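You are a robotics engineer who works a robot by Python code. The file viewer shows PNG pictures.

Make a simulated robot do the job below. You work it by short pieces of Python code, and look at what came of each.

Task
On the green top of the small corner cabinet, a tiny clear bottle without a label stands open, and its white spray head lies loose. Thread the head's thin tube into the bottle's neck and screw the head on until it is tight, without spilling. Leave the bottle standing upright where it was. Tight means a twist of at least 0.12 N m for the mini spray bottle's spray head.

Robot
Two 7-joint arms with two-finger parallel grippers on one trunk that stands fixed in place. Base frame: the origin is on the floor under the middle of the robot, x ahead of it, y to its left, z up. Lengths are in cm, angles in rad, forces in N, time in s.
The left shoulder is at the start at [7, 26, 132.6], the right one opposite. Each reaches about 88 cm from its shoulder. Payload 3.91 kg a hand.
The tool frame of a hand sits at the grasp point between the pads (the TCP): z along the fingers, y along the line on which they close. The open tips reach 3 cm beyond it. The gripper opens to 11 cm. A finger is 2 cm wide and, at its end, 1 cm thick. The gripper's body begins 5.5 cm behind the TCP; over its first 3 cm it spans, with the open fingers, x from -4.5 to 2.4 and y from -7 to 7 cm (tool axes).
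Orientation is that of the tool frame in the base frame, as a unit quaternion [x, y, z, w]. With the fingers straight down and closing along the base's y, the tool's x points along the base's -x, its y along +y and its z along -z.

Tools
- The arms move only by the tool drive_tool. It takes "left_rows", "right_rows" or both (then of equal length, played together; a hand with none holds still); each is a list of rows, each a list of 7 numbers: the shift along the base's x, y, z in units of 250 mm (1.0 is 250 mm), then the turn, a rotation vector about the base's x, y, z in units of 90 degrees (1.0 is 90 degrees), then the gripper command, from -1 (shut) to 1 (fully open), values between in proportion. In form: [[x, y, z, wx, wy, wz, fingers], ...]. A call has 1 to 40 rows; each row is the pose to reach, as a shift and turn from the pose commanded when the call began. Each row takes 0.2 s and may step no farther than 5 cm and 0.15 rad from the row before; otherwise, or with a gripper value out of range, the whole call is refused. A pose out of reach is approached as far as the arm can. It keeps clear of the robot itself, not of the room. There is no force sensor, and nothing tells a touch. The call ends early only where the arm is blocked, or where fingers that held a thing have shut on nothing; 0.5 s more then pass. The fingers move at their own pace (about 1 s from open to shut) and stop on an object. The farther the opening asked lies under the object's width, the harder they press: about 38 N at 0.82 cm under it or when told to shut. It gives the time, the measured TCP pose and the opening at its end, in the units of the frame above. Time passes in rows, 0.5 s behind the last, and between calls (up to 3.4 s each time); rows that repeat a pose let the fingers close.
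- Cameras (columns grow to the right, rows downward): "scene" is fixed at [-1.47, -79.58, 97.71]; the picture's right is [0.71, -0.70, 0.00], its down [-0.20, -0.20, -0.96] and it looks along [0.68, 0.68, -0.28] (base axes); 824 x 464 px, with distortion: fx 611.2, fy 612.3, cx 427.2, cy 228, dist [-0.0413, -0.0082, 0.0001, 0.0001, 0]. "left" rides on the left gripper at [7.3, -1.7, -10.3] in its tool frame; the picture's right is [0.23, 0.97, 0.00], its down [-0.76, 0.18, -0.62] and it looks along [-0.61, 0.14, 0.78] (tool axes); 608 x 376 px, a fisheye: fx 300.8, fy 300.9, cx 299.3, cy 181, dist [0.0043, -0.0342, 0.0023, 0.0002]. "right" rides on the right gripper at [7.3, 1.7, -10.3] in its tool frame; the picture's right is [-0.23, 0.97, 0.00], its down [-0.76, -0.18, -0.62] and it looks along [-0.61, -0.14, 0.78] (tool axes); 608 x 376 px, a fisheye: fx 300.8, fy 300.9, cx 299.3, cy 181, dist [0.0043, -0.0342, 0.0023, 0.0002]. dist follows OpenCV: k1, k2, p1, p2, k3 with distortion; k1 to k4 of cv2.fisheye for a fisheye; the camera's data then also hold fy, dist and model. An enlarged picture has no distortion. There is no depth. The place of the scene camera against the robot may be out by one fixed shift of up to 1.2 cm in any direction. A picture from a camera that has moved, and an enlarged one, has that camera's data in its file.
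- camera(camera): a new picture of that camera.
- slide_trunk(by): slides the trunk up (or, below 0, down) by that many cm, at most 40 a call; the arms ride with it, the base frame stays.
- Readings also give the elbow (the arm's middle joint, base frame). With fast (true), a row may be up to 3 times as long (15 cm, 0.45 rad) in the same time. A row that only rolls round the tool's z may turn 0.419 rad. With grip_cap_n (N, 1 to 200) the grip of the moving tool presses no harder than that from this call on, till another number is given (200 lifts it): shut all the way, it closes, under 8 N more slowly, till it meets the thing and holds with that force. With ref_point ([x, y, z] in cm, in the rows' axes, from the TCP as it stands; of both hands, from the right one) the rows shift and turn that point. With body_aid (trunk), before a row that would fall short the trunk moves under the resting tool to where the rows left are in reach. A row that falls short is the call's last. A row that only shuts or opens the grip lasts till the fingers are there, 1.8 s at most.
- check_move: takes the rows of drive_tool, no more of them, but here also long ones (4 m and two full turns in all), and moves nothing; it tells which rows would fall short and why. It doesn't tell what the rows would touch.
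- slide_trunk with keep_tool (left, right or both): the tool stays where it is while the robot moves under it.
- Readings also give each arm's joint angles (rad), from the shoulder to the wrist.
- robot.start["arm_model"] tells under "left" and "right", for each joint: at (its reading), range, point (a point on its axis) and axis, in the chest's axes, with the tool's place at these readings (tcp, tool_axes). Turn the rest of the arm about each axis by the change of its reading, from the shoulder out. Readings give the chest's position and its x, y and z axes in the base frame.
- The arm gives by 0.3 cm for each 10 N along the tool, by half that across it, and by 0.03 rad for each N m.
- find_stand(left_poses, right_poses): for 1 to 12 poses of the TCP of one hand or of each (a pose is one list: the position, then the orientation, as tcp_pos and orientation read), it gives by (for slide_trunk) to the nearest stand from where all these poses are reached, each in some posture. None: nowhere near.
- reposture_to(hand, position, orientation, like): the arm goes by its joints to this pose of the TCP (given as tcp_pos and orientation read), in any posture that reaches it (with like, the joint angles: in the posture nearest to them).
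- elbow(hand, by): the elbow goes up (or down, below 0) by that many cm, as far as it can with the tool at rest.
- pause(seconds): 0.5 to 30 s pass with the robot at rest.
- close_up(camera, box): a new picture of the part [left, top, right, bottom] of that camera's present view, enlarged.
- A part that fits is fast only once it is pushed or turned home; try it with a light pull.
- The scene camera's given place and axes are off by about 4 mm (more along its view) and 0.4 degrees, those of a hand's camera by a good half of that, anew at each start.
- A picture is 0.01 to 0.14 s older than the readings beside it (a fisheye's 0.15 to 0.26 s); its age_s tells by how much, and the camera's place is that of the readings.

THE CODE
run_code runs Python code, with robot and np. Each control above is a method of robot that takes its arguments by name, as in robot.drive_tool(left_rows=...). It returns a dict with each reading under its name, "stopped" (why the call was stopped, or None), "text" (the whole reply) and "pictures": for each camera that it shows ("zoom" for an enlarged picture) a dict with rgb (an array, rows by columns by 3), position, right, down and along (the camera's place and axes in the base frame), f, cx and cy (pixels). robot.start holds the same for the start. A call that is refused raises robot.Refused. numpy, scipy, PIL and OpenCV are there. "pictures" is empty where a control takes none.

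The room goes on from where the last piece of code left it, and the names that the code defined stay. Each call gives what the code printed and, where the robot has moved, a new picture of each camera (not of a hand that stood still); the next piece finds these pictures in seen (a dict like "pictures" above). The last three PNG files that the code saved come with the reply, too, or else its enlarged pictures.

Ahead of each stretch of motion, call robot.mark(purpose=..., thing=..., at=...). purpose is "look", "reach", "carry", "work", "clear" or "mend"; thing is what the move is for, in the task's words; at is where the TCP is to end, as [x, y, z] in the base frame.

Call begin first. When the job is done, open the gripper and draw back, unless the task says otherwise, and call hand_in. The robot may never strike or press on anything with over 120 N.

Request:
begin()

```text
The code runs in /workdir/runs/start0.
time: 0.0
left_tcp_pos: [45.67, -1.62, 89.78]
left_orientation: [0.0, 1.0, -0.001, 0.002]
left_width: 11.02
left_joint angles: [0.435, -0.152, -0.834, 1.548, 0.545, -2.009, 0.321]
left_elbow: [24.49, 18.23, 100.01]
right_tcp_pos: [32.31, -41.83, 88.17]
right_orientation: [0.0, 1.0, 0.0, 0.001]
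right_width: 11.0
right_joint angles: [0.71, 1.187, -1.197, 2.096, -1.323, -0.471, 2.36]
right_elbow: [18.91, -60.09, 120.68]
trunk travel left (down, up): [-83.6, 10.4]
chest position: [0.07, -0.14, 132.39]
chest axes: [[1.0, 0.0002, -0.0001], [-0.0002, 1.0, 0.0002], [0.0001, -0.0002, 1.0]]
at 0 s; pictures: scene, right, left
```

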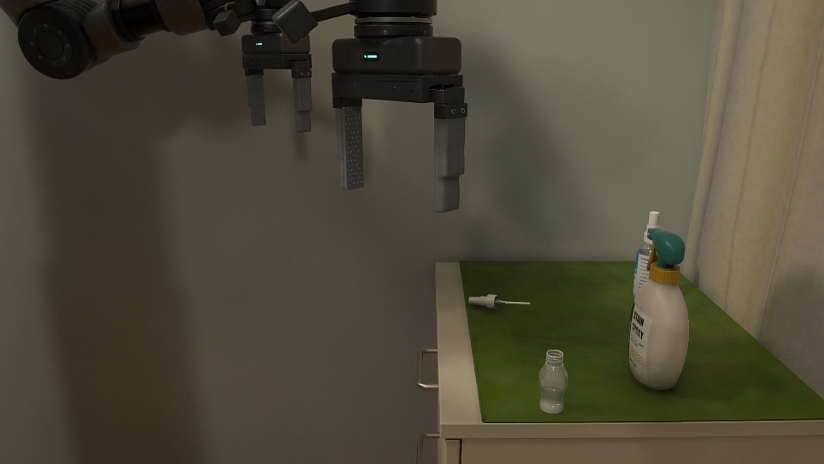

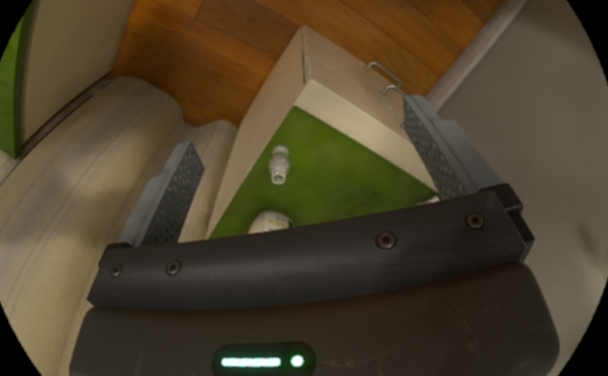

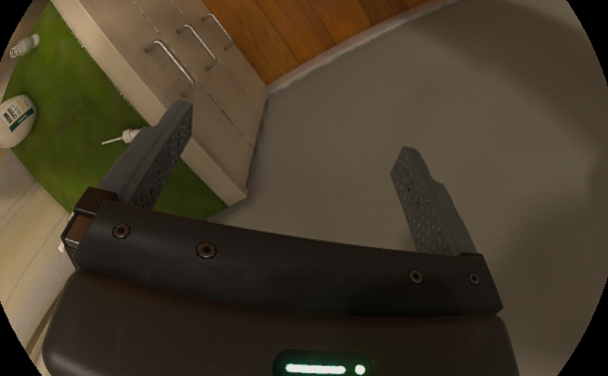

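```python
from PIL import Image
import json
print(robot.start.keys())
for k,v in robot.start['pictures'].items():
    print(k,{a:(b if a!='rgb' else b.shape) for a,b in v.items()})
print(robot.start['arm_model'])
z1=robot.close_up(camera='scene',box=[500,335,620,425])['pictures']['zoom']
z2=robot.close_up(camera='scene',box=[450,270,550,330])['pictures']['zoom']
print({a:(b if a!='rgb' else b.shape) for a,b in z1.items()})
print({a:(b if a!='rgb' else b.shape) for a,b in z2.items()})
Image.fromarray(z1['rgb']).save('z1.png');Image.fromarray(z2['rgb']).save('z2.png')
```

```text
dict_keys(['stopped', 'text', 'time', 'left_tcp_pos', 'left_orientation', 'left_width', 'left_joint angles', 'left_elbow', 'right_tcp_pos', 'right_orientation', 'right_width', 'right_joint angles', 'right_elbow', 'trunk travel left (down, up)', 'chest position', 'chest axes', 'pictures', 'arm_model'])
scene {'position': array([ -1.47, -79.58,  97.71]), 'right': array([ 0.7096, -0.7046,  0.    ]), 'down': array([-0.1961, -0.1975, -0.9605]), 'along': array([ 0.6768,  0.6815, -0.2784]), 'f': 611.2, 'cx': 427.2, 'cy': 228.0, 'fy': 612.3, 'dist': array([-0.0413, -0.0082,  0.0001,  0.0001,  0.    ]), 'model': 'radial', 'age_s': 0.135, 'rgb': (464, 824, 3)}
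right {'position': array([ 25.12, -40.13,  98.41]), 'right': array([2.264e-01, 9.740e-01, 3.000e-04]), 'down': array([ 0.7613, -0.1772,  0.6237]), 'along': array([ 0.6076, -0.141 , -0.7817]), 'f': 300.8, 'cx': 299.3, 'cy': 181.0, 'fy': 300.9, 'dist': array([ 0.0043, -0.0342,  0.0023,  0.0002]), 'model': 'fisheye', 'age_s': 0.169, 'rgb': (376, 608, 3)}
left {'position': array([38.48, -3.35, 99.98]), 'right': array([-2.278e-01,  9.737e-01,  5.000e-04]), 'down': array([0.7613, 0.1779, 0.6236]), 'along': array([ 0.607 ,  0.1425, -0.7818]), 'f': 300.8, 'cx': 299.3, 'cy': 181.0, 'fy': 300.9, 'dist': array([ 0.0043, -0.0342,  0.0023,  0.0002]), 'model': 'fisheye', 'age_s': 0.247, 'rgb': (376, 608, 3)}
{'left': {'at': [0.43406, -0.15097, -0.83427, 1.54898, 0.54437, -2.0087, 0.32114], 'range': [[-1.15192, 2.96706], [-0.40143, 2.56563], [-2.56563, 2.56563], [0.03491, 2.51327], [-1.46608, 1.46608], [-2.00713, 2.00713], [-3.00197, 3.00197]], 'point': [[6.98, 18.81, 0.0], [6.98, 26.05, 0.0], [11.71, 24.34, -10.18], [24.47, 18.08, -32.74], [38.98, 0.59, -27.1], [45.64, -1.62, -23.8], [45.65, -1.62, -29.3]], 'axis': [[0.0, -1.0, 0.0002], [0.9072, 0.0001, 0.4207], [-0.416, 0.1506, 0.8968], [-0.7145, -0.6642, -0.2199], [-0.4036, 0.1346, 0.905], [-0.3152, -0.949, 0.0005], [-0.0012, 0.001, 1.0]], 'slides': [False, False, False, False, False, False, False], 'tcp': [45.66, -1.63, -42.8], 'tool_axes': [[-1.0, -0.0004, -0.0012], [-0.0004, 1.0, -0.001], [0.0012, -0.001, -1.0]]}, 'right': {'at': [0.71087, 1.18735, -1.19799, 2.09684, -1.32331, -0.47194, 2.36056], 'range': [[-1.15192, 2.96706], [-0.40143, 2.56563], [-2.56563, 2.56563], [0.03491, 2.51327], [-1.46608, 1.46608], [-2.00713, 2.00713], [-3.00197, 3.00197]], 'point': [[6.98, -18.75, 0.01], [6.98, -25.98, 0.01], [9.76, -36.51, -3.2], [18.83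, -60.0, -12.0], [34.79, -44.14, -18.47], [32.29, -41.66, -25.38], [32.29, -41.66, -30.88]], 'axis': [[0.0, -1.0, 0.0002], [-0.7577, -0.0002, -0.6526], [0.2442, -0.9274, -0.2833], [0.4853, -0.1361, 0.8637], [0.6327, -0.6271, -0.4543], [0.7039, 0.7103, -0.0001], [0.0002, -0.0003, -1.0]], 'slides': [False, False, False, False, False, False, False], 'tcp': [32.29, -41.67, -44.38], 'tool_axes': [[-1.0, -0.0002, -0.0002], [-0.0002, 1.0, -0.0003], [0.0002, -0.0003, -1.0]]}}
{'position': array([ -1.47, -79.58,  97.71]), 'right': array([ 0.7096, -0.7046,  0.    ]), 'down': array([-0.1961, -0.1975, -0.9605]), 'along': array([ 0.6768,  0.6815, -0.2784]), 'f': 3075.5, 'cx': -261.1, 'cy': -538.5, 'age_s': 0.135, 'rgb': (460, 824, 3)}
{'position': array([ -1.47, -79.58,  97.71]), 'right': array([ 0.7096, -0.7046,  0.    ]), 'down': array([-0.1961, -0.1975, -0.9605]), 'along': array([ 0.6768,  0.6815, -0.2784]), 'f': 4670.2, 'cx': -145.7, 'cy': -320.4, 'age_s': 0.135, 'rgb': (460, 824, 3)}
at 0 s; pictures: z1.png, z2.png
```

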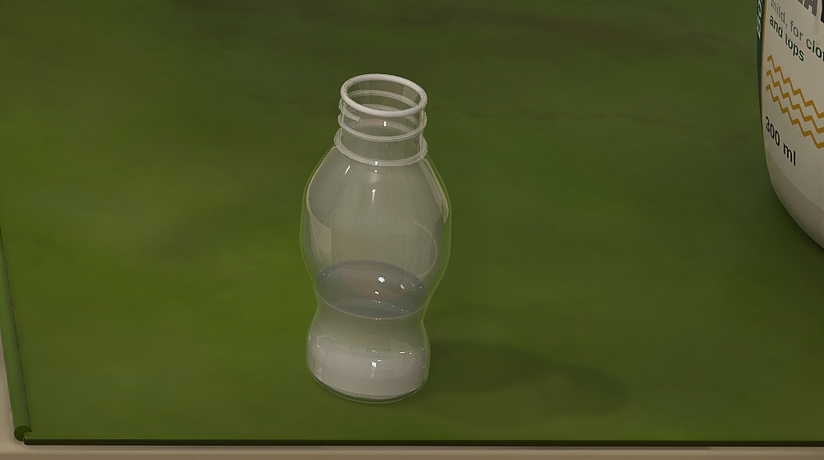

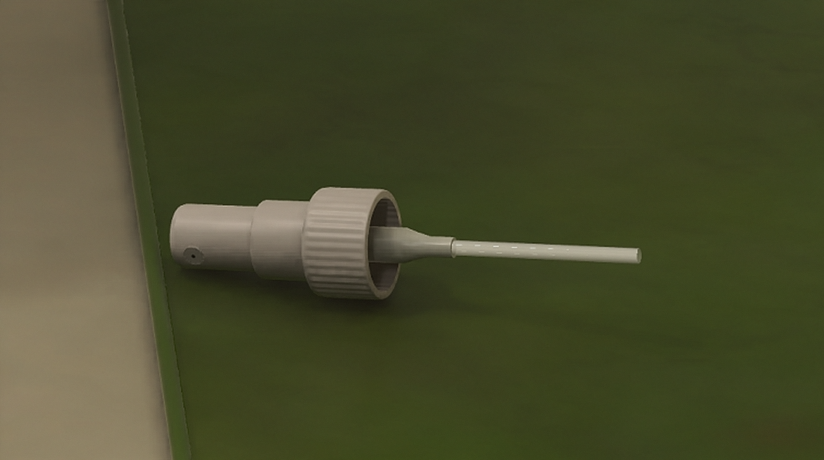

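```python
z3=robot.close_up(camera='right',box=[230,130,330,200])['pictures']['zoom']
z4=robot.close_up(camera='left',box=[80,105,170,165])['pictures']['zoom']
z5=robot.close_up(camera='left',box=[0,15,90,75])['pictures']['zoom']
for z in (z3,z4,z5): print({a:(b if a!='rgb' else b.shape) for a,b in z.items()})
for i,z in zip((3,4,5),(z3,z4,z5)): Image.fromarray(z['rgb']).save(f'z{i}.png')
```

```text
{'position': array([ 25.12, -40.13,  98.41]), 'right': array([2.264e-01, 9.740e-01, 3.000e-04]), 'down': array([ 0.7613, -0.1772,  0.6237]), 'along': array([ 0.6076, -0.141 , -0.7817]), 'f': 1788.3, 'cx': 423.3, 'cy': 402.1, 'age_s': 0.169, 'rgb': (608, 608, 3)}
{'position': array([38.48, -3.35, 99.98]), 'right': array([-2.278e-01,  9.737e-01,  5.000e-04]), 'down': array([0.7613, 0.1779, 0.6236]), 'along': array([ 0.607 ,  0.1425, -0.7818]), 'f': 1285.0, 'cx': 1198.0, 'cy': 547.8, 'age_s': 0.247, 'rgb': (608, 608, 3)}
{'position': array([38.48, -3.35, 99.98]), 'right': array([-2.278e-01,  9.737e-01,  5.000e-04]), 'down': array([0.7613, 0.1779, 0.6236]), 'along': array([ 0.607 ,  0.1425, -0.7818]), 'f': 359.7, 'cx': 771.1, 'cy': 771.1, 'age_s': 0.247, 'rgb': (608, 608, 3)}
at 0 s; pictures: z3.png, z4.png, z5.png
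```

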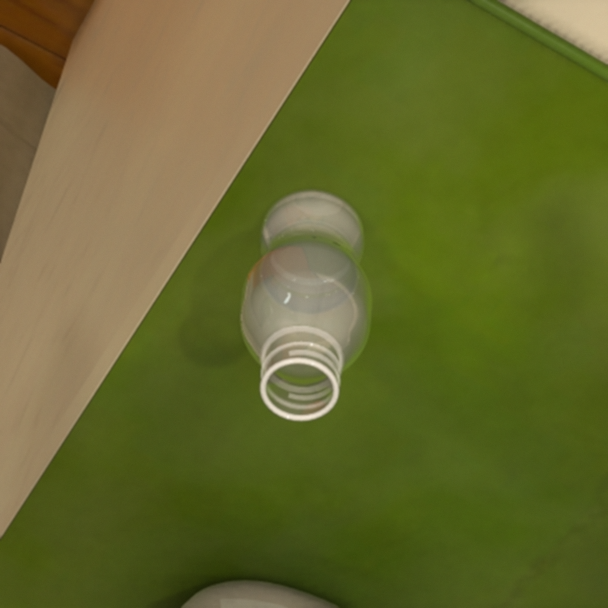

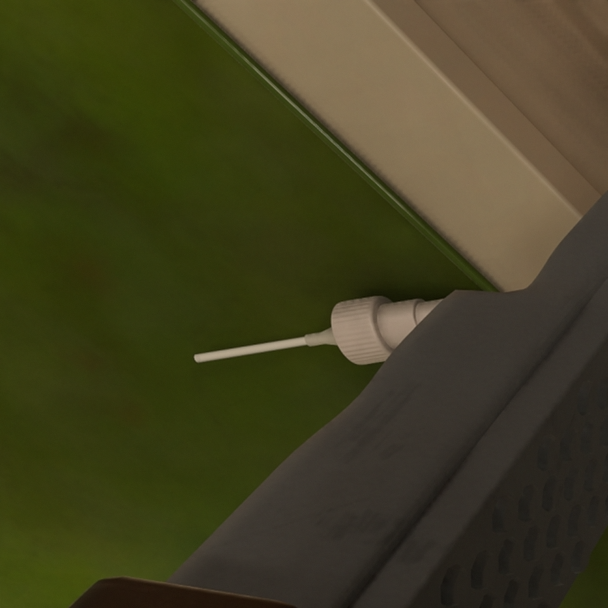

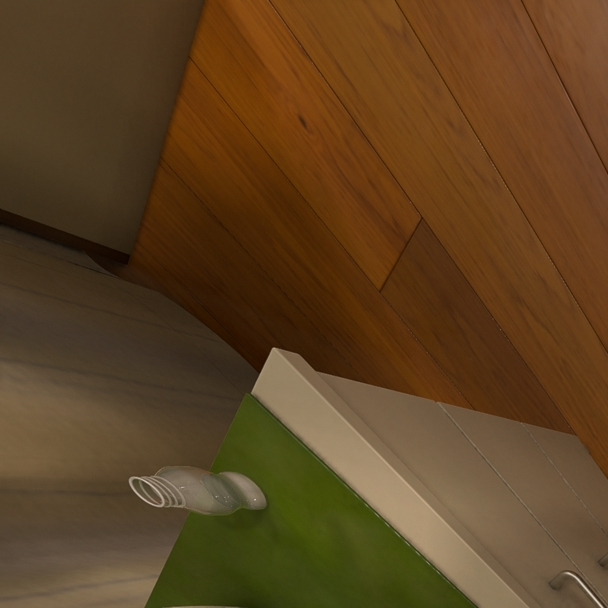

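```python
import cv2
from scipy.spatial.transform import Rotation as Rot
np.set_printoptions(precision=3,suppress=True,linewidth=150)
def ray(p,u,v):
    f=p['f'];fy=p.get('fy',f)
    if 'dist' in p and p.get('model'):
        K=np.array([[f,0,p['cx']],[0,fy,p['cy']],[0,0,1.]])
        pt=np.array([[[u,v]]],float)
        if p['model']=='fisheye': x,y=cv2.fisheye.undistortPoints(pt,K,np.array(p['dist'],float))[0,0]
        else: x,y=cv2.undistortPoints(pt,K,np.array(p['dist'],float))[0,0]
    else: x,y=(u-p['cx'])/f,(v-p['cy'])/f
    d=x*p['right']+y*p['down']+p['along']
    return np.array(p['position'],float),d/np.linalg.norm(d)
def proj(p,X):
    X=np.atleast_2d(np.array(X,float))-p['position']
    c=np.stack([X@p['right'],X@p['down'],X@p['along']],1)
    f=p['f'];fy=p.get('fy',f)
    K=np.array([[f,0,p['cx']],[0,fy,p['cy']],[0,0,1.]])
    if 'dist' in p and p.get('model'):
        if p['model']=='fisheye': o=cv2.fisheye.projectPoints(c[None],np.zeros(3),np.zeros(3),K,np.array(p['dist'],float))[0][0]
        else: o=cv2.projectPoints(c,np.zeros(3),np.zeros(3),K,np.array(p['dist'],float))[0][:,0]
    else: o=np.stack([f*c[:,0]/c[:,2]+p['cx'],f*c[:,1]/c[:,2]+p['cy']],1)
    return o.squeeze()
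def tri(*rays):
    A=np.zeros((3,3));b=np.zeros(3)
    for o,d in rays:
        M=np.eye(3)-np.outer(d,d);A+=M;b+=M@o
    X=np.linalg.solve(A,b)
    return X,[round(float(np.linalg.norm(np.cross(X-o,d))),3) for o,d in rays]
def onz(r,z):
    o,d=r;return o+d*(z-o[2])/d[2]
S0=robot.start['pictures']
print('mouth',tri(ray(z1,384,95),ray(z3,300,389),ray(z5,146,491)))
print('mouth s,r',tri(ray(z1,384,95),ray(z3,300,389)))
print('mouth l,r',tri(ray(z5,146,491),ray(z3,300,389)))
print('tip',tri(ray(z2,639,256),ray(z4,196,358)))
print('tube start',tri(ray(z2,454,247),ray(z4,306,341)))
print('green corner',tri(ray(z1,22,437),ray(z5,248,394),ray(S0['right'],294,106)))
print('cab corner',tri(ray(S0['scene'],440,425),ray(z5,274,348),ray(S0['right'],309,80)))
```

```text
mouth (array([ 49.058, -48.053,  66.755]), [0.364, 0.511, 0.37])
mouth s,r (array([ 48.253, -48.305,  67.488]), [0.065, 0.065])
mouth l,r (array([ 49.465, -48.719,  65.851]), [0.053, 0.053])
tip (array([ 67.68 , -31.27 ,  62.087]), [0.058, 0.058])
tube start (array([ 66.445, -27.803,  61.62 ]), [0.028, 0.028])
green corner (array([ 42.124, -44.305,  60.074]), [0.352, 0.383, 0.536])
cab corner (array([ 38.879, -41.32 ,  59.718]), [0.463, 0.454, 0.649])
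at 0 s; pictures: none, as the robot has not moved
```

```python
def cu(cam,box,name=None):
    z=robot.close_up(camera=cam,box=[int(round(b)) for b in box])['pictures']['zoom']
    if name: Image.fromarray(z['rgb']).save(name+'.png')
    return z
z6=cu('scene',[300,110,490,220],'z6')
z7=cu('scene',[225,75,335,140],'z7')
z8=cu('scene',[560,195,824,400],'z8')
for z in (z6,z7,z8): print(z['f'],z['cx'],z['cy'],z['rgb'].shape)
for h,z in (('right',z6),('left',z7)):
    p=np.array(robot.start[h+'_tcp_pos'])
    for sy in (1,-1):
        for sx in (1,-1):
            print(h,sx,sy,proj(z,p+[sx*1,sy*5.5,-3]))
```

```text
2549.4 546.9 493.1 (460, 824, 3)
4268.8 1446.1 1074.8 (460, 824, 3)
1342.0 -147.5 73.7 (460, 824, 3)
right 1 1 [285.483 343.418]
right -1 1 [213.464 357.874]
right 1 -1 [648.678 433.534]
right -1 -1 [575.646 452.824]
left 1 1 [308.743 362.949]
left -1 1 [225.386 370.746]
left 1 -1 [597.66 409.27]
left -1 -1 [511.509 418.515]
at 0 s; pictures: z6.png, z7.png, z8.png
```

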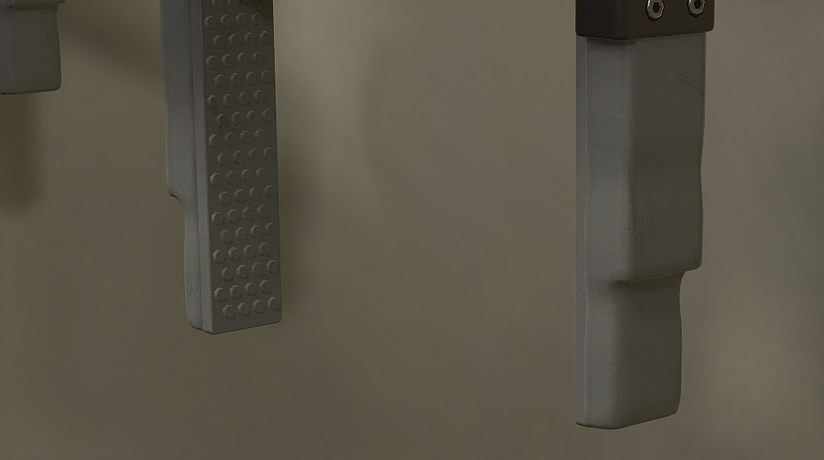

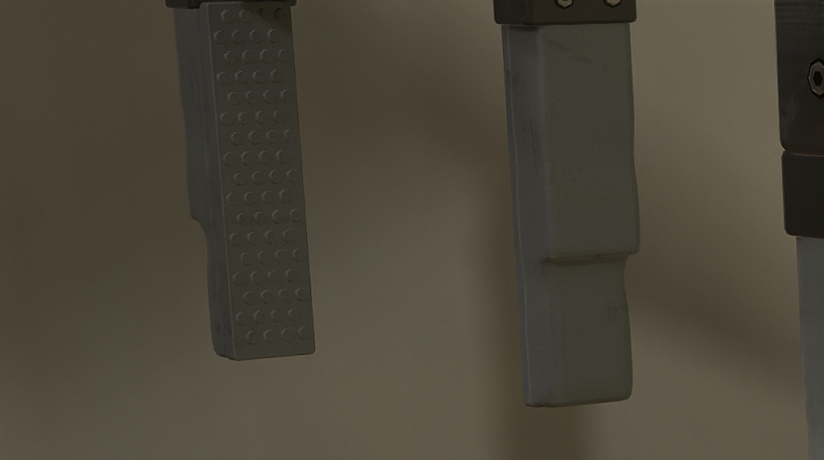

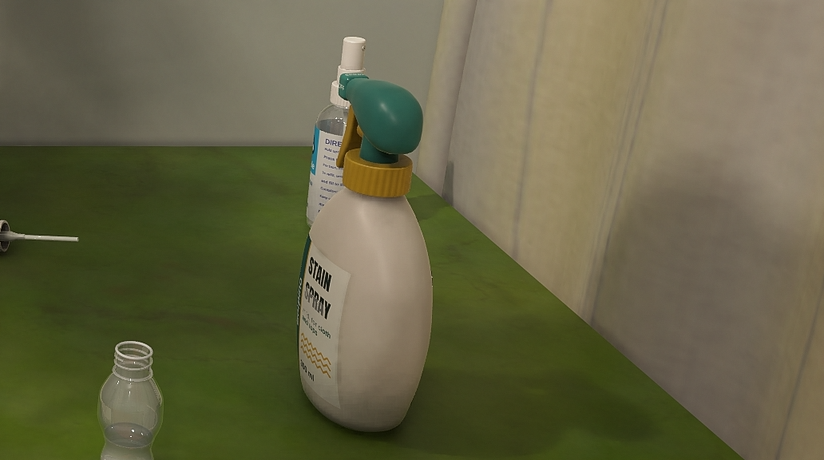

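```python
za=cu('right',[150,125,230,185]); zb=cu('right',[380,80,460,140]); zc=cu('right',[265,55,345,125])
zd=cu('left',[150,85,220,135]); ze=cu('left',[380,130,450,185]); zf=cu('left',[195,170,265,225])
Image.fromarray(np.hstack([z['rgb'] for z in (za,zb,zc)])).save('a.png')
Image.fromarray(np.hstack([z['rgb'] for z in (zd,ze,zf)])).save('b.png')
zg=cu('scene',[420,395,530,460]); zh=cu('scene',[410,235,520,300])
Image.fromarray(np.vstack([z['rgb'] for z in (zg,zh)])).save('c.png')
for h,zs in (('right',(za,zb)),('left',(zd,ze))):
    p=np.array(robot.start[h+'_tcp_pos'])
    for sy,z in zip((-1,1),zs):
        for sx in (1,-1):
            print(h,sx,sy,proj(z,p+[sx*1,sy*5.5,-3]))
```

```text
right 1 -1 [450.773 400.172]
right -1 -1 [343.996 198.777]
right 1 1 [173.962 450.359]
right -1 1 [174.394 223.873]
left 1 -1 [392.796 469.179]
left -1 -1 [392.718 202.27 ]
left 1 1 [ 90.787 397.099]
left -1 1 [211.655 170.399]
at 0 s; pictures: a.png, b.png, c.png
```

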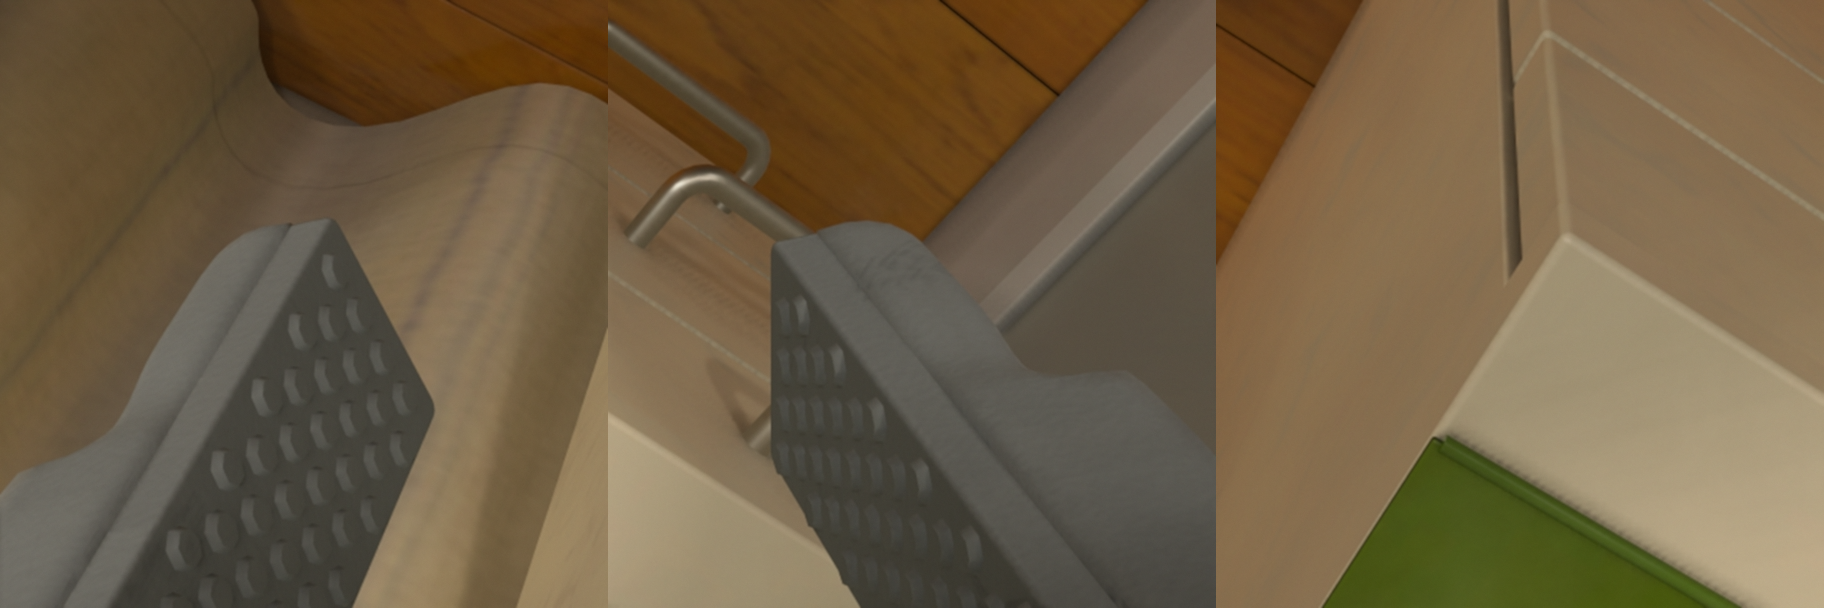

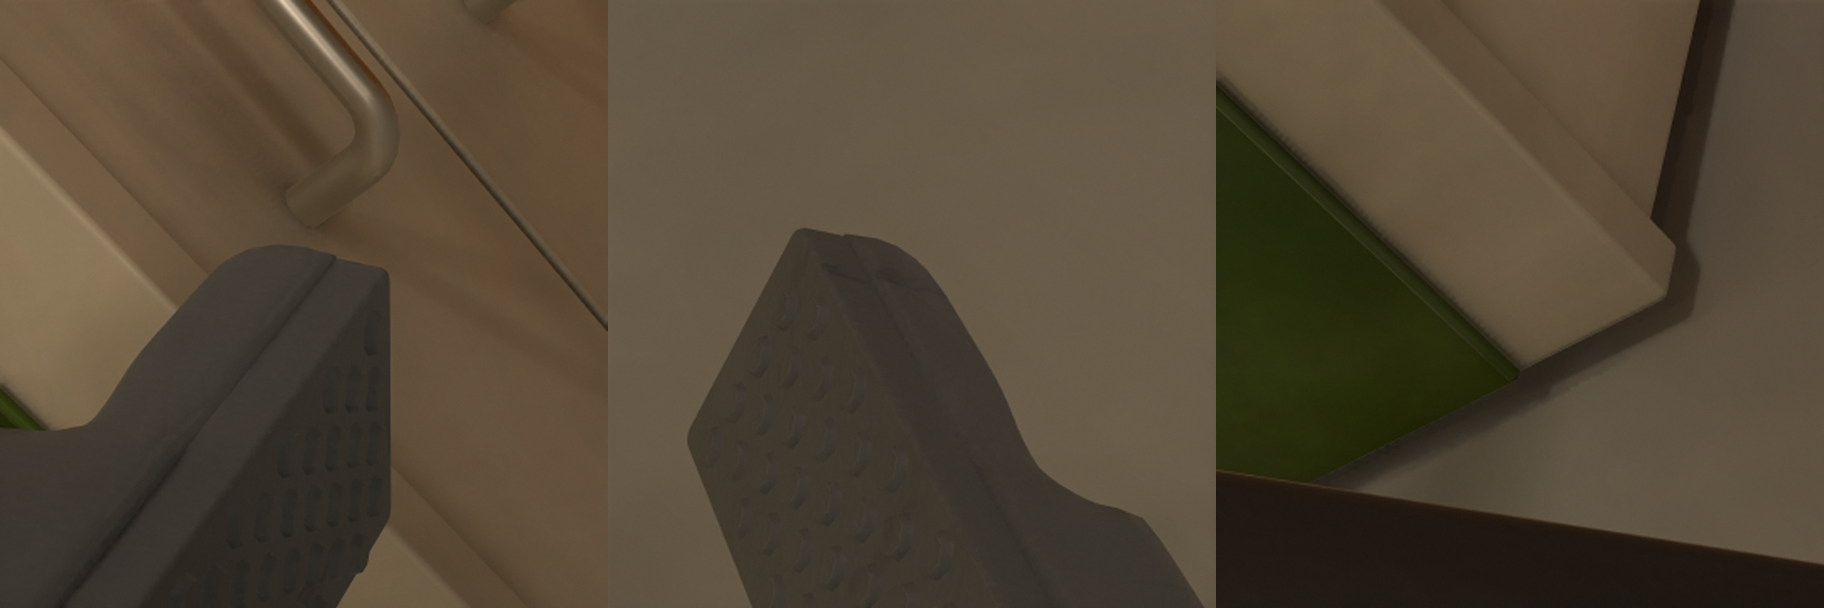

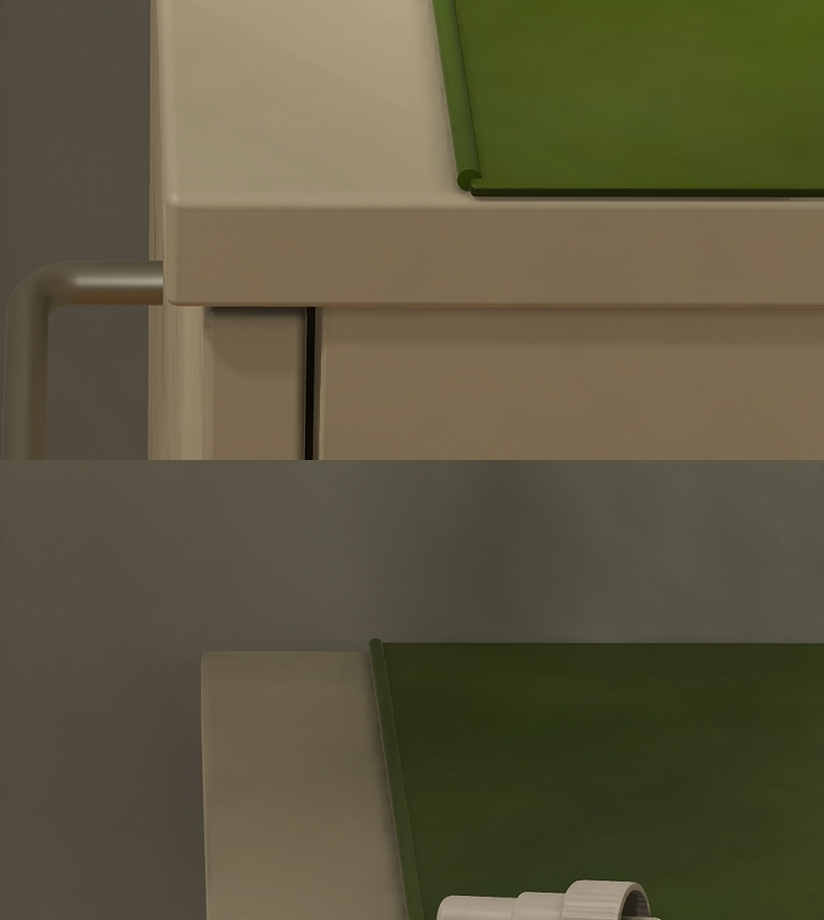

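```python
from scipy.optimize import least_squares
def pose(r,h): return np.array(r[h+'_tcp_pos'],float),Rot.from_quat(r[h+'_orientation']).as_matrix()
CAL={c:np.zeros(6) for c in ('scene','left','right')}
def fix(p,cam,cal=None):
    c=(cal or CAL)[cam]
    M=np.stack([p['right'],p['down'],p['along']],1)
    q=dict(p); q['position']=p['position']+M@c[:3]
    M2=M@Rot.from_rotvec(c[3:]).as_matrix()
    q['right'],q['down'],q['along']=M2.T
    return q
st=robot.start
# finger obs: cam,pic,reading,hand,tool-x sign,tool-y sign,u,v
FO=[('scene',z6,st,'right',-1,1,282,322),('scene',z6,st,'right',1,1,212,335),('scene',z6,st,'right',1,-1,576,426),
('scene',z7,st,'left',-1,1,315,353),('scene',z7,st,'left',1,1,234,361),('scene',z7,st,'left',1,-1,526,405),
('right',za,st,'right',-1,-1,436,410),('right',za,st,'right',1,-1,333,217),('right',zb,st,'right',-1,1,163,463),('right',zb,st,'right',1,1,163,241),
('left',zd,st,'left',-1,-1,391,519),('left',zd,st,'left',1,-1,389,268),('left',ze,st,'left',-1,1,77,440),('left',ze,st,'left',1,1,190,226)]
PO={'mouth':[('scene',z1,384,95),('right',z3,300,389),('left',z5,146,491)],
'tip':[('scene',z2,639,256),('left',z4,196,358)],
'tube0':[('scene',z2,454,247),('left',z4,306,341)],
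'bead0':[('scene',zg,468,180),('right',zc,227,444),('left',z5,249,394)],
'corner0':[('scene',zg,172,203),('right',zc,352,238),('left',z5,274,349)],
'corner1':[('scene',zh,204,193),('left',zf,449,295)],
'bead1':[('scene',zh,376,184),('left',zf,303,375)]}
def bundle():
    names=list(PO)
    X0=[tri(*[ray(fix(p,c),u,v) for c,p,u,v in PO[n]])[0] for n in names]
    x0=np.concatenate([CAL['scene'],CAL['left'],CAL['right'],[3,1,0],np.ravel(X0)])
    def res(x,show=False):
        cal={'scene':x[:6],'left':x[6:12],'right':x[12:18]};L,w,g=x[18:21];P=dict(zip(names,x[21:].reshape(-1,3)))
        r=list(x[:3]/.7)+list(x[3:6]/.006)+list(x[6:9]/.22)+list(x[9:12]/.004)+list(x[12:15]/.22)+list(x[15:18]/.004)+[(L-3)/.1,(w-1)/.05,g/.05]
        for c,p,rd,h,sx,sy,u,v in FO:
            t,R=pose(rd,h);X=t+R@[sx*w,sy*(rd[h+'_width']/2+g),L]
            o,d=ray(fix(p,c,cal),u,v);e=np.cross(X-o,d);r+=list(e/(.02 if c==h else .07))
            if show: print(c,h,round(np.linalg.norm(e),3),end='; ')
        for n in names:
            for c,p,u,v in PO[n]:
                o,d=ray(fix(p,c,cal),u,v);e=np.cross(P[n]-o,d);r+=list(e/(.04 if c=='scene' else .06))
                if show: print(n,c,round(np.linalg.norm(e),3),end='; ')
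        r+=[(P['corner0'][2]-P['corner1'][2])/.06,(P['bead0'][2]-P['bead1'][2])/.06]
        return np.array(r)
    s=least_squares(res,x0);x=s.x;res(x,True)
    sd=np.sqrt(np.diag(np.linalg.inv(s.jac.T@s.jac)))
    CAL.update(scene=x[:6],left=x[6:12],right=x[12:18])
    print('\n',CAL,x[18:21],s.cost)
    P=dict(zip(names,x[21:].reshape(-1,3)))
    for n,e in zip(names,sd[21:].reshape(-1,3)): print(n,P[n],e)
    return P
P=bundle()
```

```text
scene right 0.025; scene right 0.034; scene right 0.052; scene left 0.026; scene left 0.032; scene left 0.072; right right 0.009; right right 0.009; right right 0.015; right right 0.013; left left 0.004; left left 0.005; left left 0.001; left left 0.004; mouth scene 0.023; mouth right 0.031; mouth left 0.026; tip scene 0.01; tip left 0.023; tube0 scene 0.02; tube0 left 0.046; bead0 scene 0.021; bead0 right 0.038; bead0 left 0.047; corner0 scene 0.022; corner0 right 0.011; corner0 left 0.034; corner1 scene 0.011; corner1 left 0.011; bead1 scene 0.017; bead1 left 0.046; 
 {'scene': array([ 0.193,  0.737, -0.71 ,  0.004, -0.002,  0.001]), 'left': array([ 0.143, -0.297, -0.33 ,  0.002, -0.005, -0.   ]), 'right': array([ 0.034, -0.076, -0.133,  0.001,  0.004, -0.   ])} [3.017 0.98  0.061] 10.450732138841232
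mouth [ 48.766 -48.277  66.601] [0.111 0.096 0.16 ]
tip [ 67.351 -31.703  61.835] [0.157 0.092 0.173]
tube0 [ 66.12  -28.207  61.351] [0.15  0.086 0.171]
bead0 [ 41.844 -44.429  59.898] [0.093 0.09  0.179]
corner0 [ 38.624 -41.335  59.59 ] [0.084 0.084 0.174]
corner1 [75.18  -4.572 59.606] [0.208 0.105 0.179]
bead1 [78.393 -7.759 59.867] [0.224 0.101 0.183]
at 0 s; pictures: none, as the robot has not moved
```

```python
ZT=59.78
f2=fix(z2,'scene');f1=fix(z1,'scene');f4=fix(z4,'left');f8=fix(z8,'scene')
a=P['tip']-P['tube0'];a/=np.linalg.norm(a);print('axis',a,np.degrees(np.arctan2(a[1],a[0])),np.degrees(np.arcsin(a[2])))
n=np.cross(a,[0,0,1]);n/=np.linalg.norm(n)
def onplane(r,p0,n):
    o,d=r;return o+d*((p0-o)@n)/(d@n)
for nm,uv in dict(colmouth=(385,245),coltop=(319,242),step=(265,238),top=(181,236)).items():
    X=onplane(ray(f2,*uv),P['tube0'],n);print(nm,X,(P['tip']-X)@a)
D=(P['tube0']-f2['position'])@f2['along'];print('collar d',110/f2['f']*D*.99,'mid',79/f2['f']*D,'act',64/f2['f']*D,'pump',36/f2['f']*D)
D4=(P['tube0']-f4['position'])@f4['along'];print('collar d left',66/f4['f']*D4)
m=P['mouth'];nb=m-f1['position'];nb[2]=0;nb/=np.linalg.norm(nb)
for nm,l,r in (('lip',(340,93),(428,98)),('ring',(333,143),(428,148)),('bulge',(300,215),(453,223)),('waist',(314,305),(426,311)),('foot',(305,360),(431,367))):
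    A=onplane(ray(f1,*l),m,nb);B=onplane(ray(f1,*r),m,nb);print(nm,(A+B)/2,np.linalg.norm(A-B))
print('front bottom',onz(ray(f1,378,403),ZT))
print('stain base front',onz(ray(f8,372,431),ZT),onz(ray(f8,305,398),ZT),onz(ray(f8,405,415),ZT))
c=onz(ray(f8,355,405),ZT);print('stain',c,onplane(ray(f8,365,78),c,nb),onplane(ray(f8,432,290),c,nb))
c=onz(ray(f8,335,222),ZT);print('other',c,onplane(ray(f8,354,38),c,nb))
print('back corner',onz(ray(f8,740,458),ZT),onz(ray(f8,415,178),ZT))
```

```text
axis [ 0.329 -0.935  0.13 ] -70.5993130752443 7.449026976626402
colmouth [ 65.643 -26.853  61.115] 5.191686177966502
coltop [ 65.185 -25.553  60.927] 6.583171396804407
step [ 64.806 -24.475  60.804] 7.732420004095116
top [ 64.207 -22.775  60.52 ] 9.555766605521109
collar d 2.1341389954032928 mid 1.548181640375208 act 1.2542231010634595 pump 0.705500494348196
collar d left 2.2557289148515394
lip [ 48.772 -48.286  66.612] 1.8102439016584477
ring [ 48.767 -48.278  65.444] 1.9645345107195116
bulge [ 48.77  -48.284  63.709] 3.1882507290357123
waist [ 48.762 -48.27   61.569] 2.3563672727608855
foot [ 48.777 -48.295  60.221] 2.66608081020056
front bottom [ 48.261 -48.935  59.78 ]
stain base front [ 61.383 -55.017  59.78 ] [ 62.078 -50.894  59.78 ] [ 64.2   -55.538  59.78 ]
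stain [ 63.304 -53.171  59.78 ] [ 62.614 -52.079  78.21 ] [ 64.98  -55.822  66.925]
other [ 87.289 -40.206  59.78 ] [ 87.28  -40.191  73.657]
back corner [ 72.087 -69.284  59.78 ] [100.512 -40.401  59.78 ]
at 0 s; pictures: none, as the robot has not moved
```

```python
z9=cu('scene',[255,0,485,130]);f9=fix(z9,'scene')
im=z9['rgb'].copy();im=np.clip(im.astype(float)*2.0,0,255).astype(np.uint8)
t,R=pose(st,'right')
for q in ([7.3,1.7,-10.3],[10,2.3,-10.3],[0,0,-10.3],[0,0,-5.5],[2.4,7,-5.5],[2.4,-7,-5.5],[-4.5,-7,-8.5],[0,0,-13.5]):
    u,v=proj(f9,t+R@q);cv2.circle(im,(int(u),int(v)),4,(255,0,0),-1);cv2.putText(im,str(q),(int(u)-40,int(v)+16),0,.4,(255,255,0))
Image.fromarray(im).save('a.png')
z10=cu('right',[220,190,320,250],'b'); z11=cu('left',[0,80,70,160],'c')
```

```text
at 0 s; pictures: a.png, b.png, c.png
```

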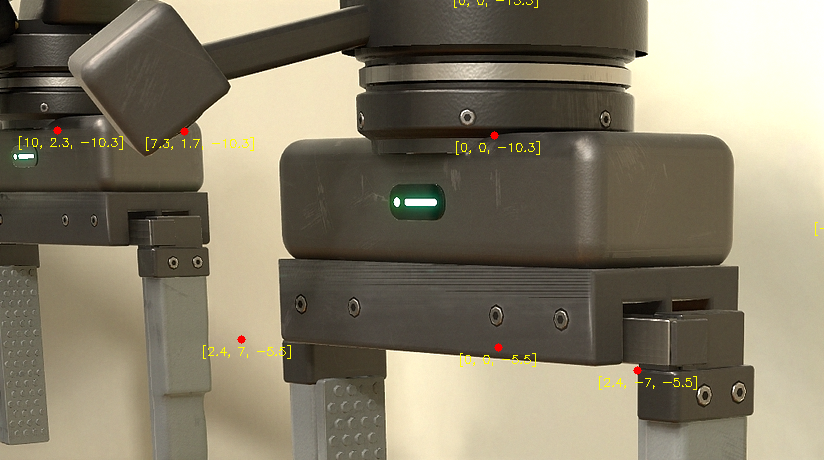

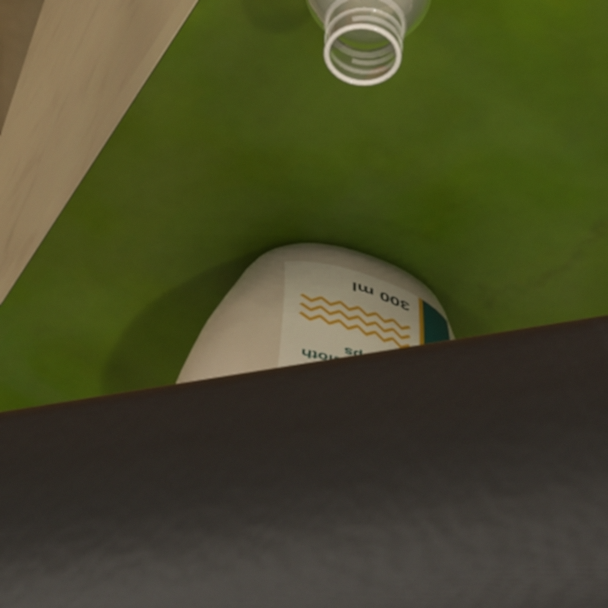

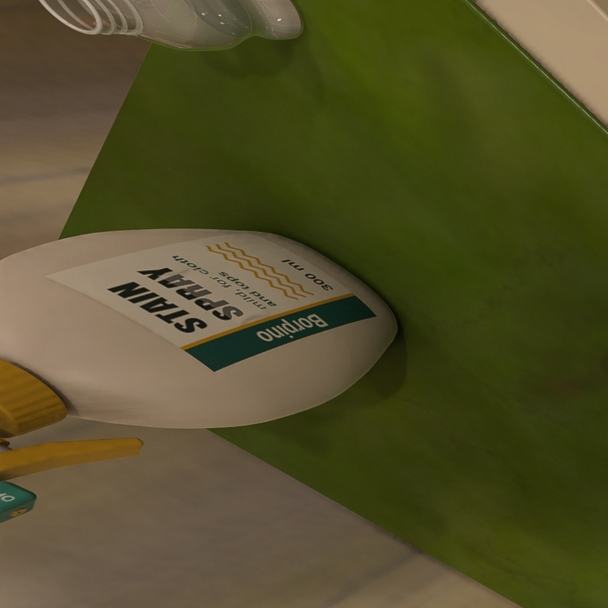

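```python
AM=robot.start['arm_model']
def fk(h,q,chest=np.zeros(3)):
    m=AM[h];R=np.eye(3);t=np.zeros(3);pts=[]
    for i in range(7):
        p=np.array(m['point'][i]);ax=np.array(m['axis'][i]);ax=ax/np.linalg.norm(ax)
        pts.append(R@p+t+chest)
        Ri=Rot.from_rotvec(ax*(q[i]-m['at'][i])).as_matrix()
        t=t+R@(p-Ri@p);R=R@Ri
    return R@np.array(m['tcp'])+t+chest,R@np.array(m['tool_axes']).T,np.array(pts)
def ik(h,p,R,chest,q0,w=0.02):
    lo,hi=np.array(AM[h]['range']).T
    def res(q):
        t,Rq,_=fk(h,q,chest)
        return np.concatenate([t-p,30*Rot.from_matrix(Rq@R.T).as_rotvec(),w*(q-q0)])
    s=least_squares(res,np.clip(q0,lo+1e-3,hi-1e-3),bounds=(lo,hi),max_nfev=60)
    return s.x,np.linalg.norm(s.fun[:6])
Z=np.array([0,0,1.])
def hd(az): return np.array([np.cos(np.radians(az)),np.sin(np.radians(az)),0])
def frame(az,t):
    # fingers point toward azimuth az, t degrees under the horizontal; camera on the upper/forward side
    t=np.radians(t);z=np.cos(t)*hd(az)-np.sin(t)*Z;x=np.sin(t)*hd(az)+np.cos(t)*Z
    return np.stack([x,np.cross(z,x),z],1)
def pl(p,R): return list(map(float,p))+list(map(float,Rot.from_matrix(R).as_quat()))
B=np.array([48.77,-48.28,0]);C0=np.array([65.41,-26.2,61.0]);g=np.array([-.1,0,2.5])
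Rp=frame(-70.6,40);Pp=C0-Rp@g
Ri=frame(-100,137.4);Pi=B+66.7*Z-Ri@g
RL=frame(-60.7,13);PL=B+63.6*Z-RL@[0,0,2.0]
Ps=B+68.7*Z
print(Pp,Pi,PL)
print(robot.find_stand(left_poses=[pl(PL,RL)]))
print(robot.find_stand(right_poses=[pl(Pp,Rp)])['text'])
print(robot.find_stand(left_poses=[pl(PL,RL)]*5,right_poses=[pl(Pp,Rp),pl(Pi,Ri),pl(Pi+7*Z,Ri),pl(Ps,frame(60,90)),pl(Ps,frame(-190,90))])['text'])
rng=np.random.default_rng(0)
def sols(h,p,R,hz,n=25):
    lo,hi=np.array(AM[h]['range']).T;out=[]
    for i in range(n):
        q,e=ik(h,p,R,np.array([0,0,hz]),rng.uniform(lo,hi))
        if e<.05: out.append(np.concatenate([fk(h,q,np.array([0,0,hz]))[2][3],q]))
    out=np.array(sorted(out,key=lambda o:o[2]));return out[::max(1,len(out)//6)]
for nm,h,p,R in (('pick','right',Pp,Rp),('ins','right',Pi+7*Z,Ri),('screw','right',Ps,frame(-90,90)),('hold','left',PL,RL)):
    print(nm);print(np.round(sols(h,p,R,84),2))
```

```text
[ 64.795 -24.454  62.684] [ 48.439 -50.159  68.319] [ 47.816 -46.581  64.05 ]
{'stopped': None, 'text': 'by: None', 'by': None, 'pictures': {}}
by: -50.0
by: None
pick
[[ 43.02 -17.94  92.86   1.88  -0.17  -2.57   1.2   -1.42   0.14   0.87]]
ins
[[ 21.13 -60.31  91.96  -0.97   1.94   1.08   1.27  -1.47   0.98   0.32]
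 [ 21.13 -60.31  91.97   2.17   1.2   -2.06   1.27  -1.47   0.98   0.32]
 [ 21.13 -60.31  91.97   2.17   1.2   -2.06   1.27  -1.47   0.98   0.32]
 [ 18.76 -59.73  96.83  -0.58   2.01   0.4    1.43  -0.89   1.15   0.66]
 [ 18.6  -57.62 101.5   -0.44   2.16  -0.12   1.51  -0.04   1.21   1.18]
 [ 26.77 -52.94 102.     2.41   0.75   2.57   1.31   1.36   1.02   2.01]
 [ 26.77 -52.94 102.     2.41   0.75   2.57   1.31   1.36   1.02   2.01]
 [ 20.57 -56.   102.88  -0.5    2.25  -0.31   1.49   0.49   1.2    1.49]]
screw
[[ 26.25 -56.29  96.35   2.22   0.99  -2.2    1.69  -1.47   0.33   0.6 ]
 [ 42.88 -25.12  96.35   1.91  -0.1    1.67   1.69   1.47   0.33   1.56]
 [ 26.21 -56.21  96.6    2.23   0.99  -2.22   1.69  -1.45   0.33   0.61]
 [ 26.1  -55.92  97.44   2.27   0.97  -2.29   1.7   -1.41   0.35   0.62]
 [ 40.84 -25.99 101.21   2.07  -0.08   1.92   1.73   1.19   0.44   1.49]
 [ 25.89 -52.47 103.57  -0.66   2.34   0.38   1.76  -1.03   0.49   0.72]
 [ 26.18 -50.4  105.85  -0.62   2.42   0.22   1.78  -0.86   0.54   0.78]
 [ 34.67 -32.12 109.26   2.37   0.11   2.43   1.8    0.5    0.6    1.26]]
hold
[]
at 0 s; pictures: scene
```

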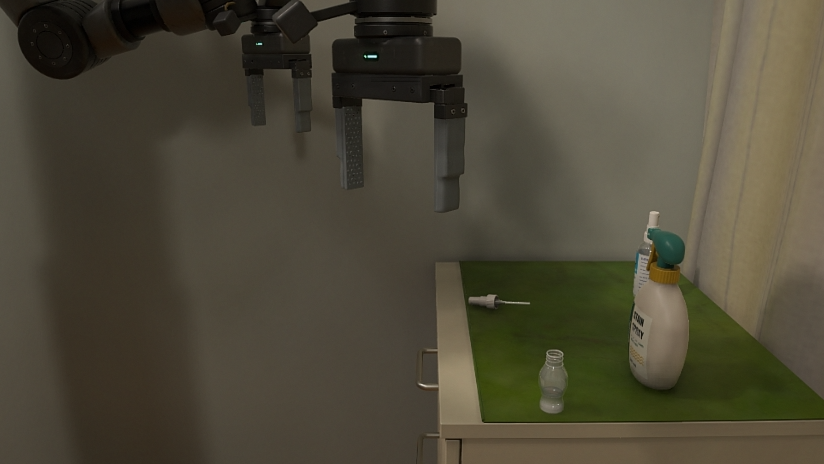

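```python
print(robot.find_stand(left_poses=[pl(Pp,Rp)])['text'])
for hz in (100,92,84,76):
    print('pick left',hz);print(np.round(sols('left',Pp,Rp,hz,20),2))
RB=frame(45,5);PB=B+63.6*Z-RB@[0,0,1.8]
for hz in (92,):
    print('bottle right',hz);print(np.round(sols('right',PB,RB,hz,20),2))
    W=np.array([44,-12,0.])
    RW=frame(80,5)
    print('work right');print(np.round(sols('right',W+66*Z-RW@[0,0,1.8],RW,hz,20),2))
    print('work left');print(np.round(sols('left',W+71*Z,frame(180,90),hz,20),2))
for uv in ((20,155),(25,60),(35,10),(110,75),(0,140)):
    r=ray(fix(S0['right'],'right'),*uv);print(uv,onz(r,0),onz(r,45),onz(r,60))
```

```text
by: -50.0
pick left 100
[]
pick left 92
[[39.47  8.87 82.48  1.24 -0.4  -1.    0.38 -0.79 -0.14 -2.48]
 [40.16  9.79 83.29  1.3  -0.36 -1.37  0.48 -0.7   0.06 -2.14]
 [40.25  9.91 83.41  1.3  -0.36 -1.4   0.5  -0.69  0.07 -2.1 ]
 [40.34 10.03 83.53  1.31 -0.35 -1.44  0.51 -0.67  0.09 -2.07]
 [41.4  10.89 86.86  1.46 -0.34 -2.07  0.68 -0.28  0.28 -1.43]
 [41.03  9.53 89.    1.55 -0.4  -2.49  0.71  0.06  0.31 -1.  ]]
pick left 84
[[41.73 11.65 78.88  1.4  -0.31 -1.24  0.64 -0.84 -0.06 -2.06]
 [41.77 11.71 79.01  1.4  -0.31 -1.26  0.65 -0.83 -0.04 -2.04]
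 [41.81 11.76 79.11  1.41 -0.31 -1.28  0.65 -0.83 -0.03 -2.03]
 [42.17 12.27 80.39  1.46 -0.29 -1.47  0.7  -0.74  0.07 -1.86]
 [42.22 12.34 80.6   1.47 -0.29 -1.5   0.71 -0.72  0.09 -1.83]
 [42.38 12.57 81.46  1.5  -0.28 -1.61  0.74 -0.65  0.14 -1.73]
 [42.51 12.73 82.76  1.55 -0.28 -1.76  0.78 -0.54  0.2  -1.58]
 [42.49 12.62 84.4   1.61 -0.29 -1.95  0.82 -0.4   0.26 -1.4 ]
 [40.95  9.71 88.49  1.78 -0.4  -2.57  0.86  0.16  0.3  -0.79]]
pick left 76
[[42.35 12.33 77.46  1.6  -0.29 -1.41  0.72 -0.84  0.1  -1.79]
 [42.43 13.07 79.99  1.69 -0.27 -1.71  0.82 -0.63  0.25 -1.51]
 [42.32 13.14 81.05  1.73 -0.27 -1.83  0.85 -0.53  0.29 -1.4 ]
 [41.38 12.29 84.27  1.86 -0.3  -2.2   0.91 -0.18  0.37 -1.03]
 [40.63 11.25 85.47  1.91 -0.34 -2.38  0.92  0.01  0.38 -0.85]
 [40.53 11.1  85.59  1.91 -0.35 -2.41  0.92  0.04  0.38 -0.82]]
bottle right 92
[[ 11.25 -51.88  64.57   0.07   0.7    0.66   1.38  -1.47   0.39  -2.79]
 [  5.29 -58.91  73.17  -0.25   1.04   0.2    1.55  -0.59   0.73  -2.4 ]
 [  6.68 -62.01  80.02  -0.28   1.28  -0.21   1.58   0.07   0.77  -2.08]
 [ 12.01 -63.01  85.24   0.62   1.43  -1.52   1.54   0.7    0.71  -1.77]
 [ 14.51 -62.78  86.46   1.12   1.39  -2.17   1.51   0.91   0.65  -1.66]
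 [ 17.2  -62.25  87.33   1.37   1.32  -2.57   1.47   1.11   0.58  -1.57]]
work right
[[ 23.79 -56.82  77.58   0.84   1.03  -1.43   2.04  -0.05   0.37  -2.2 ]
 [ 26.22 -56.75  80.85   1.07   1.03  -1.77   2.04   0.15   0.37  -2.16]]
work left
[[ 39.76  11.06 103.92   1.95  -0.33  -1.88   1.45  -1.19   0.4   -2.91]
 [ 36.13   8.96 109.3    2.16  -0.4   -2.16   1.53  -0.74   0.57  -2.71]]
(20, 155) [  46.918 -208.11     0.   ] [  36.896 -131.312   45.   ] [  33.556 -105.712   60.   ]
(25, 60) [   5.179 -162.476    0.   ] [  14.232 -106.533   45.   ] [ 17.25  -87.885  60.   ]
(35, 10) [ -12.254 -144.183   -0.   ] [  4.767 -96.6    45.   ] [ 10.44  -80.739  60.   ]
(110, 75) [  34.635 -116.137    0.   ] [ 30.227 -81.371  45.   ] [ 28.757 -69.783  60.   ]
(0, 140) [  30.993 -223.114    0.   ] [  28.249 -139.459   45.   ] [  27.334 -111.574   60.   ]
at 0 s; pictures: scene
```

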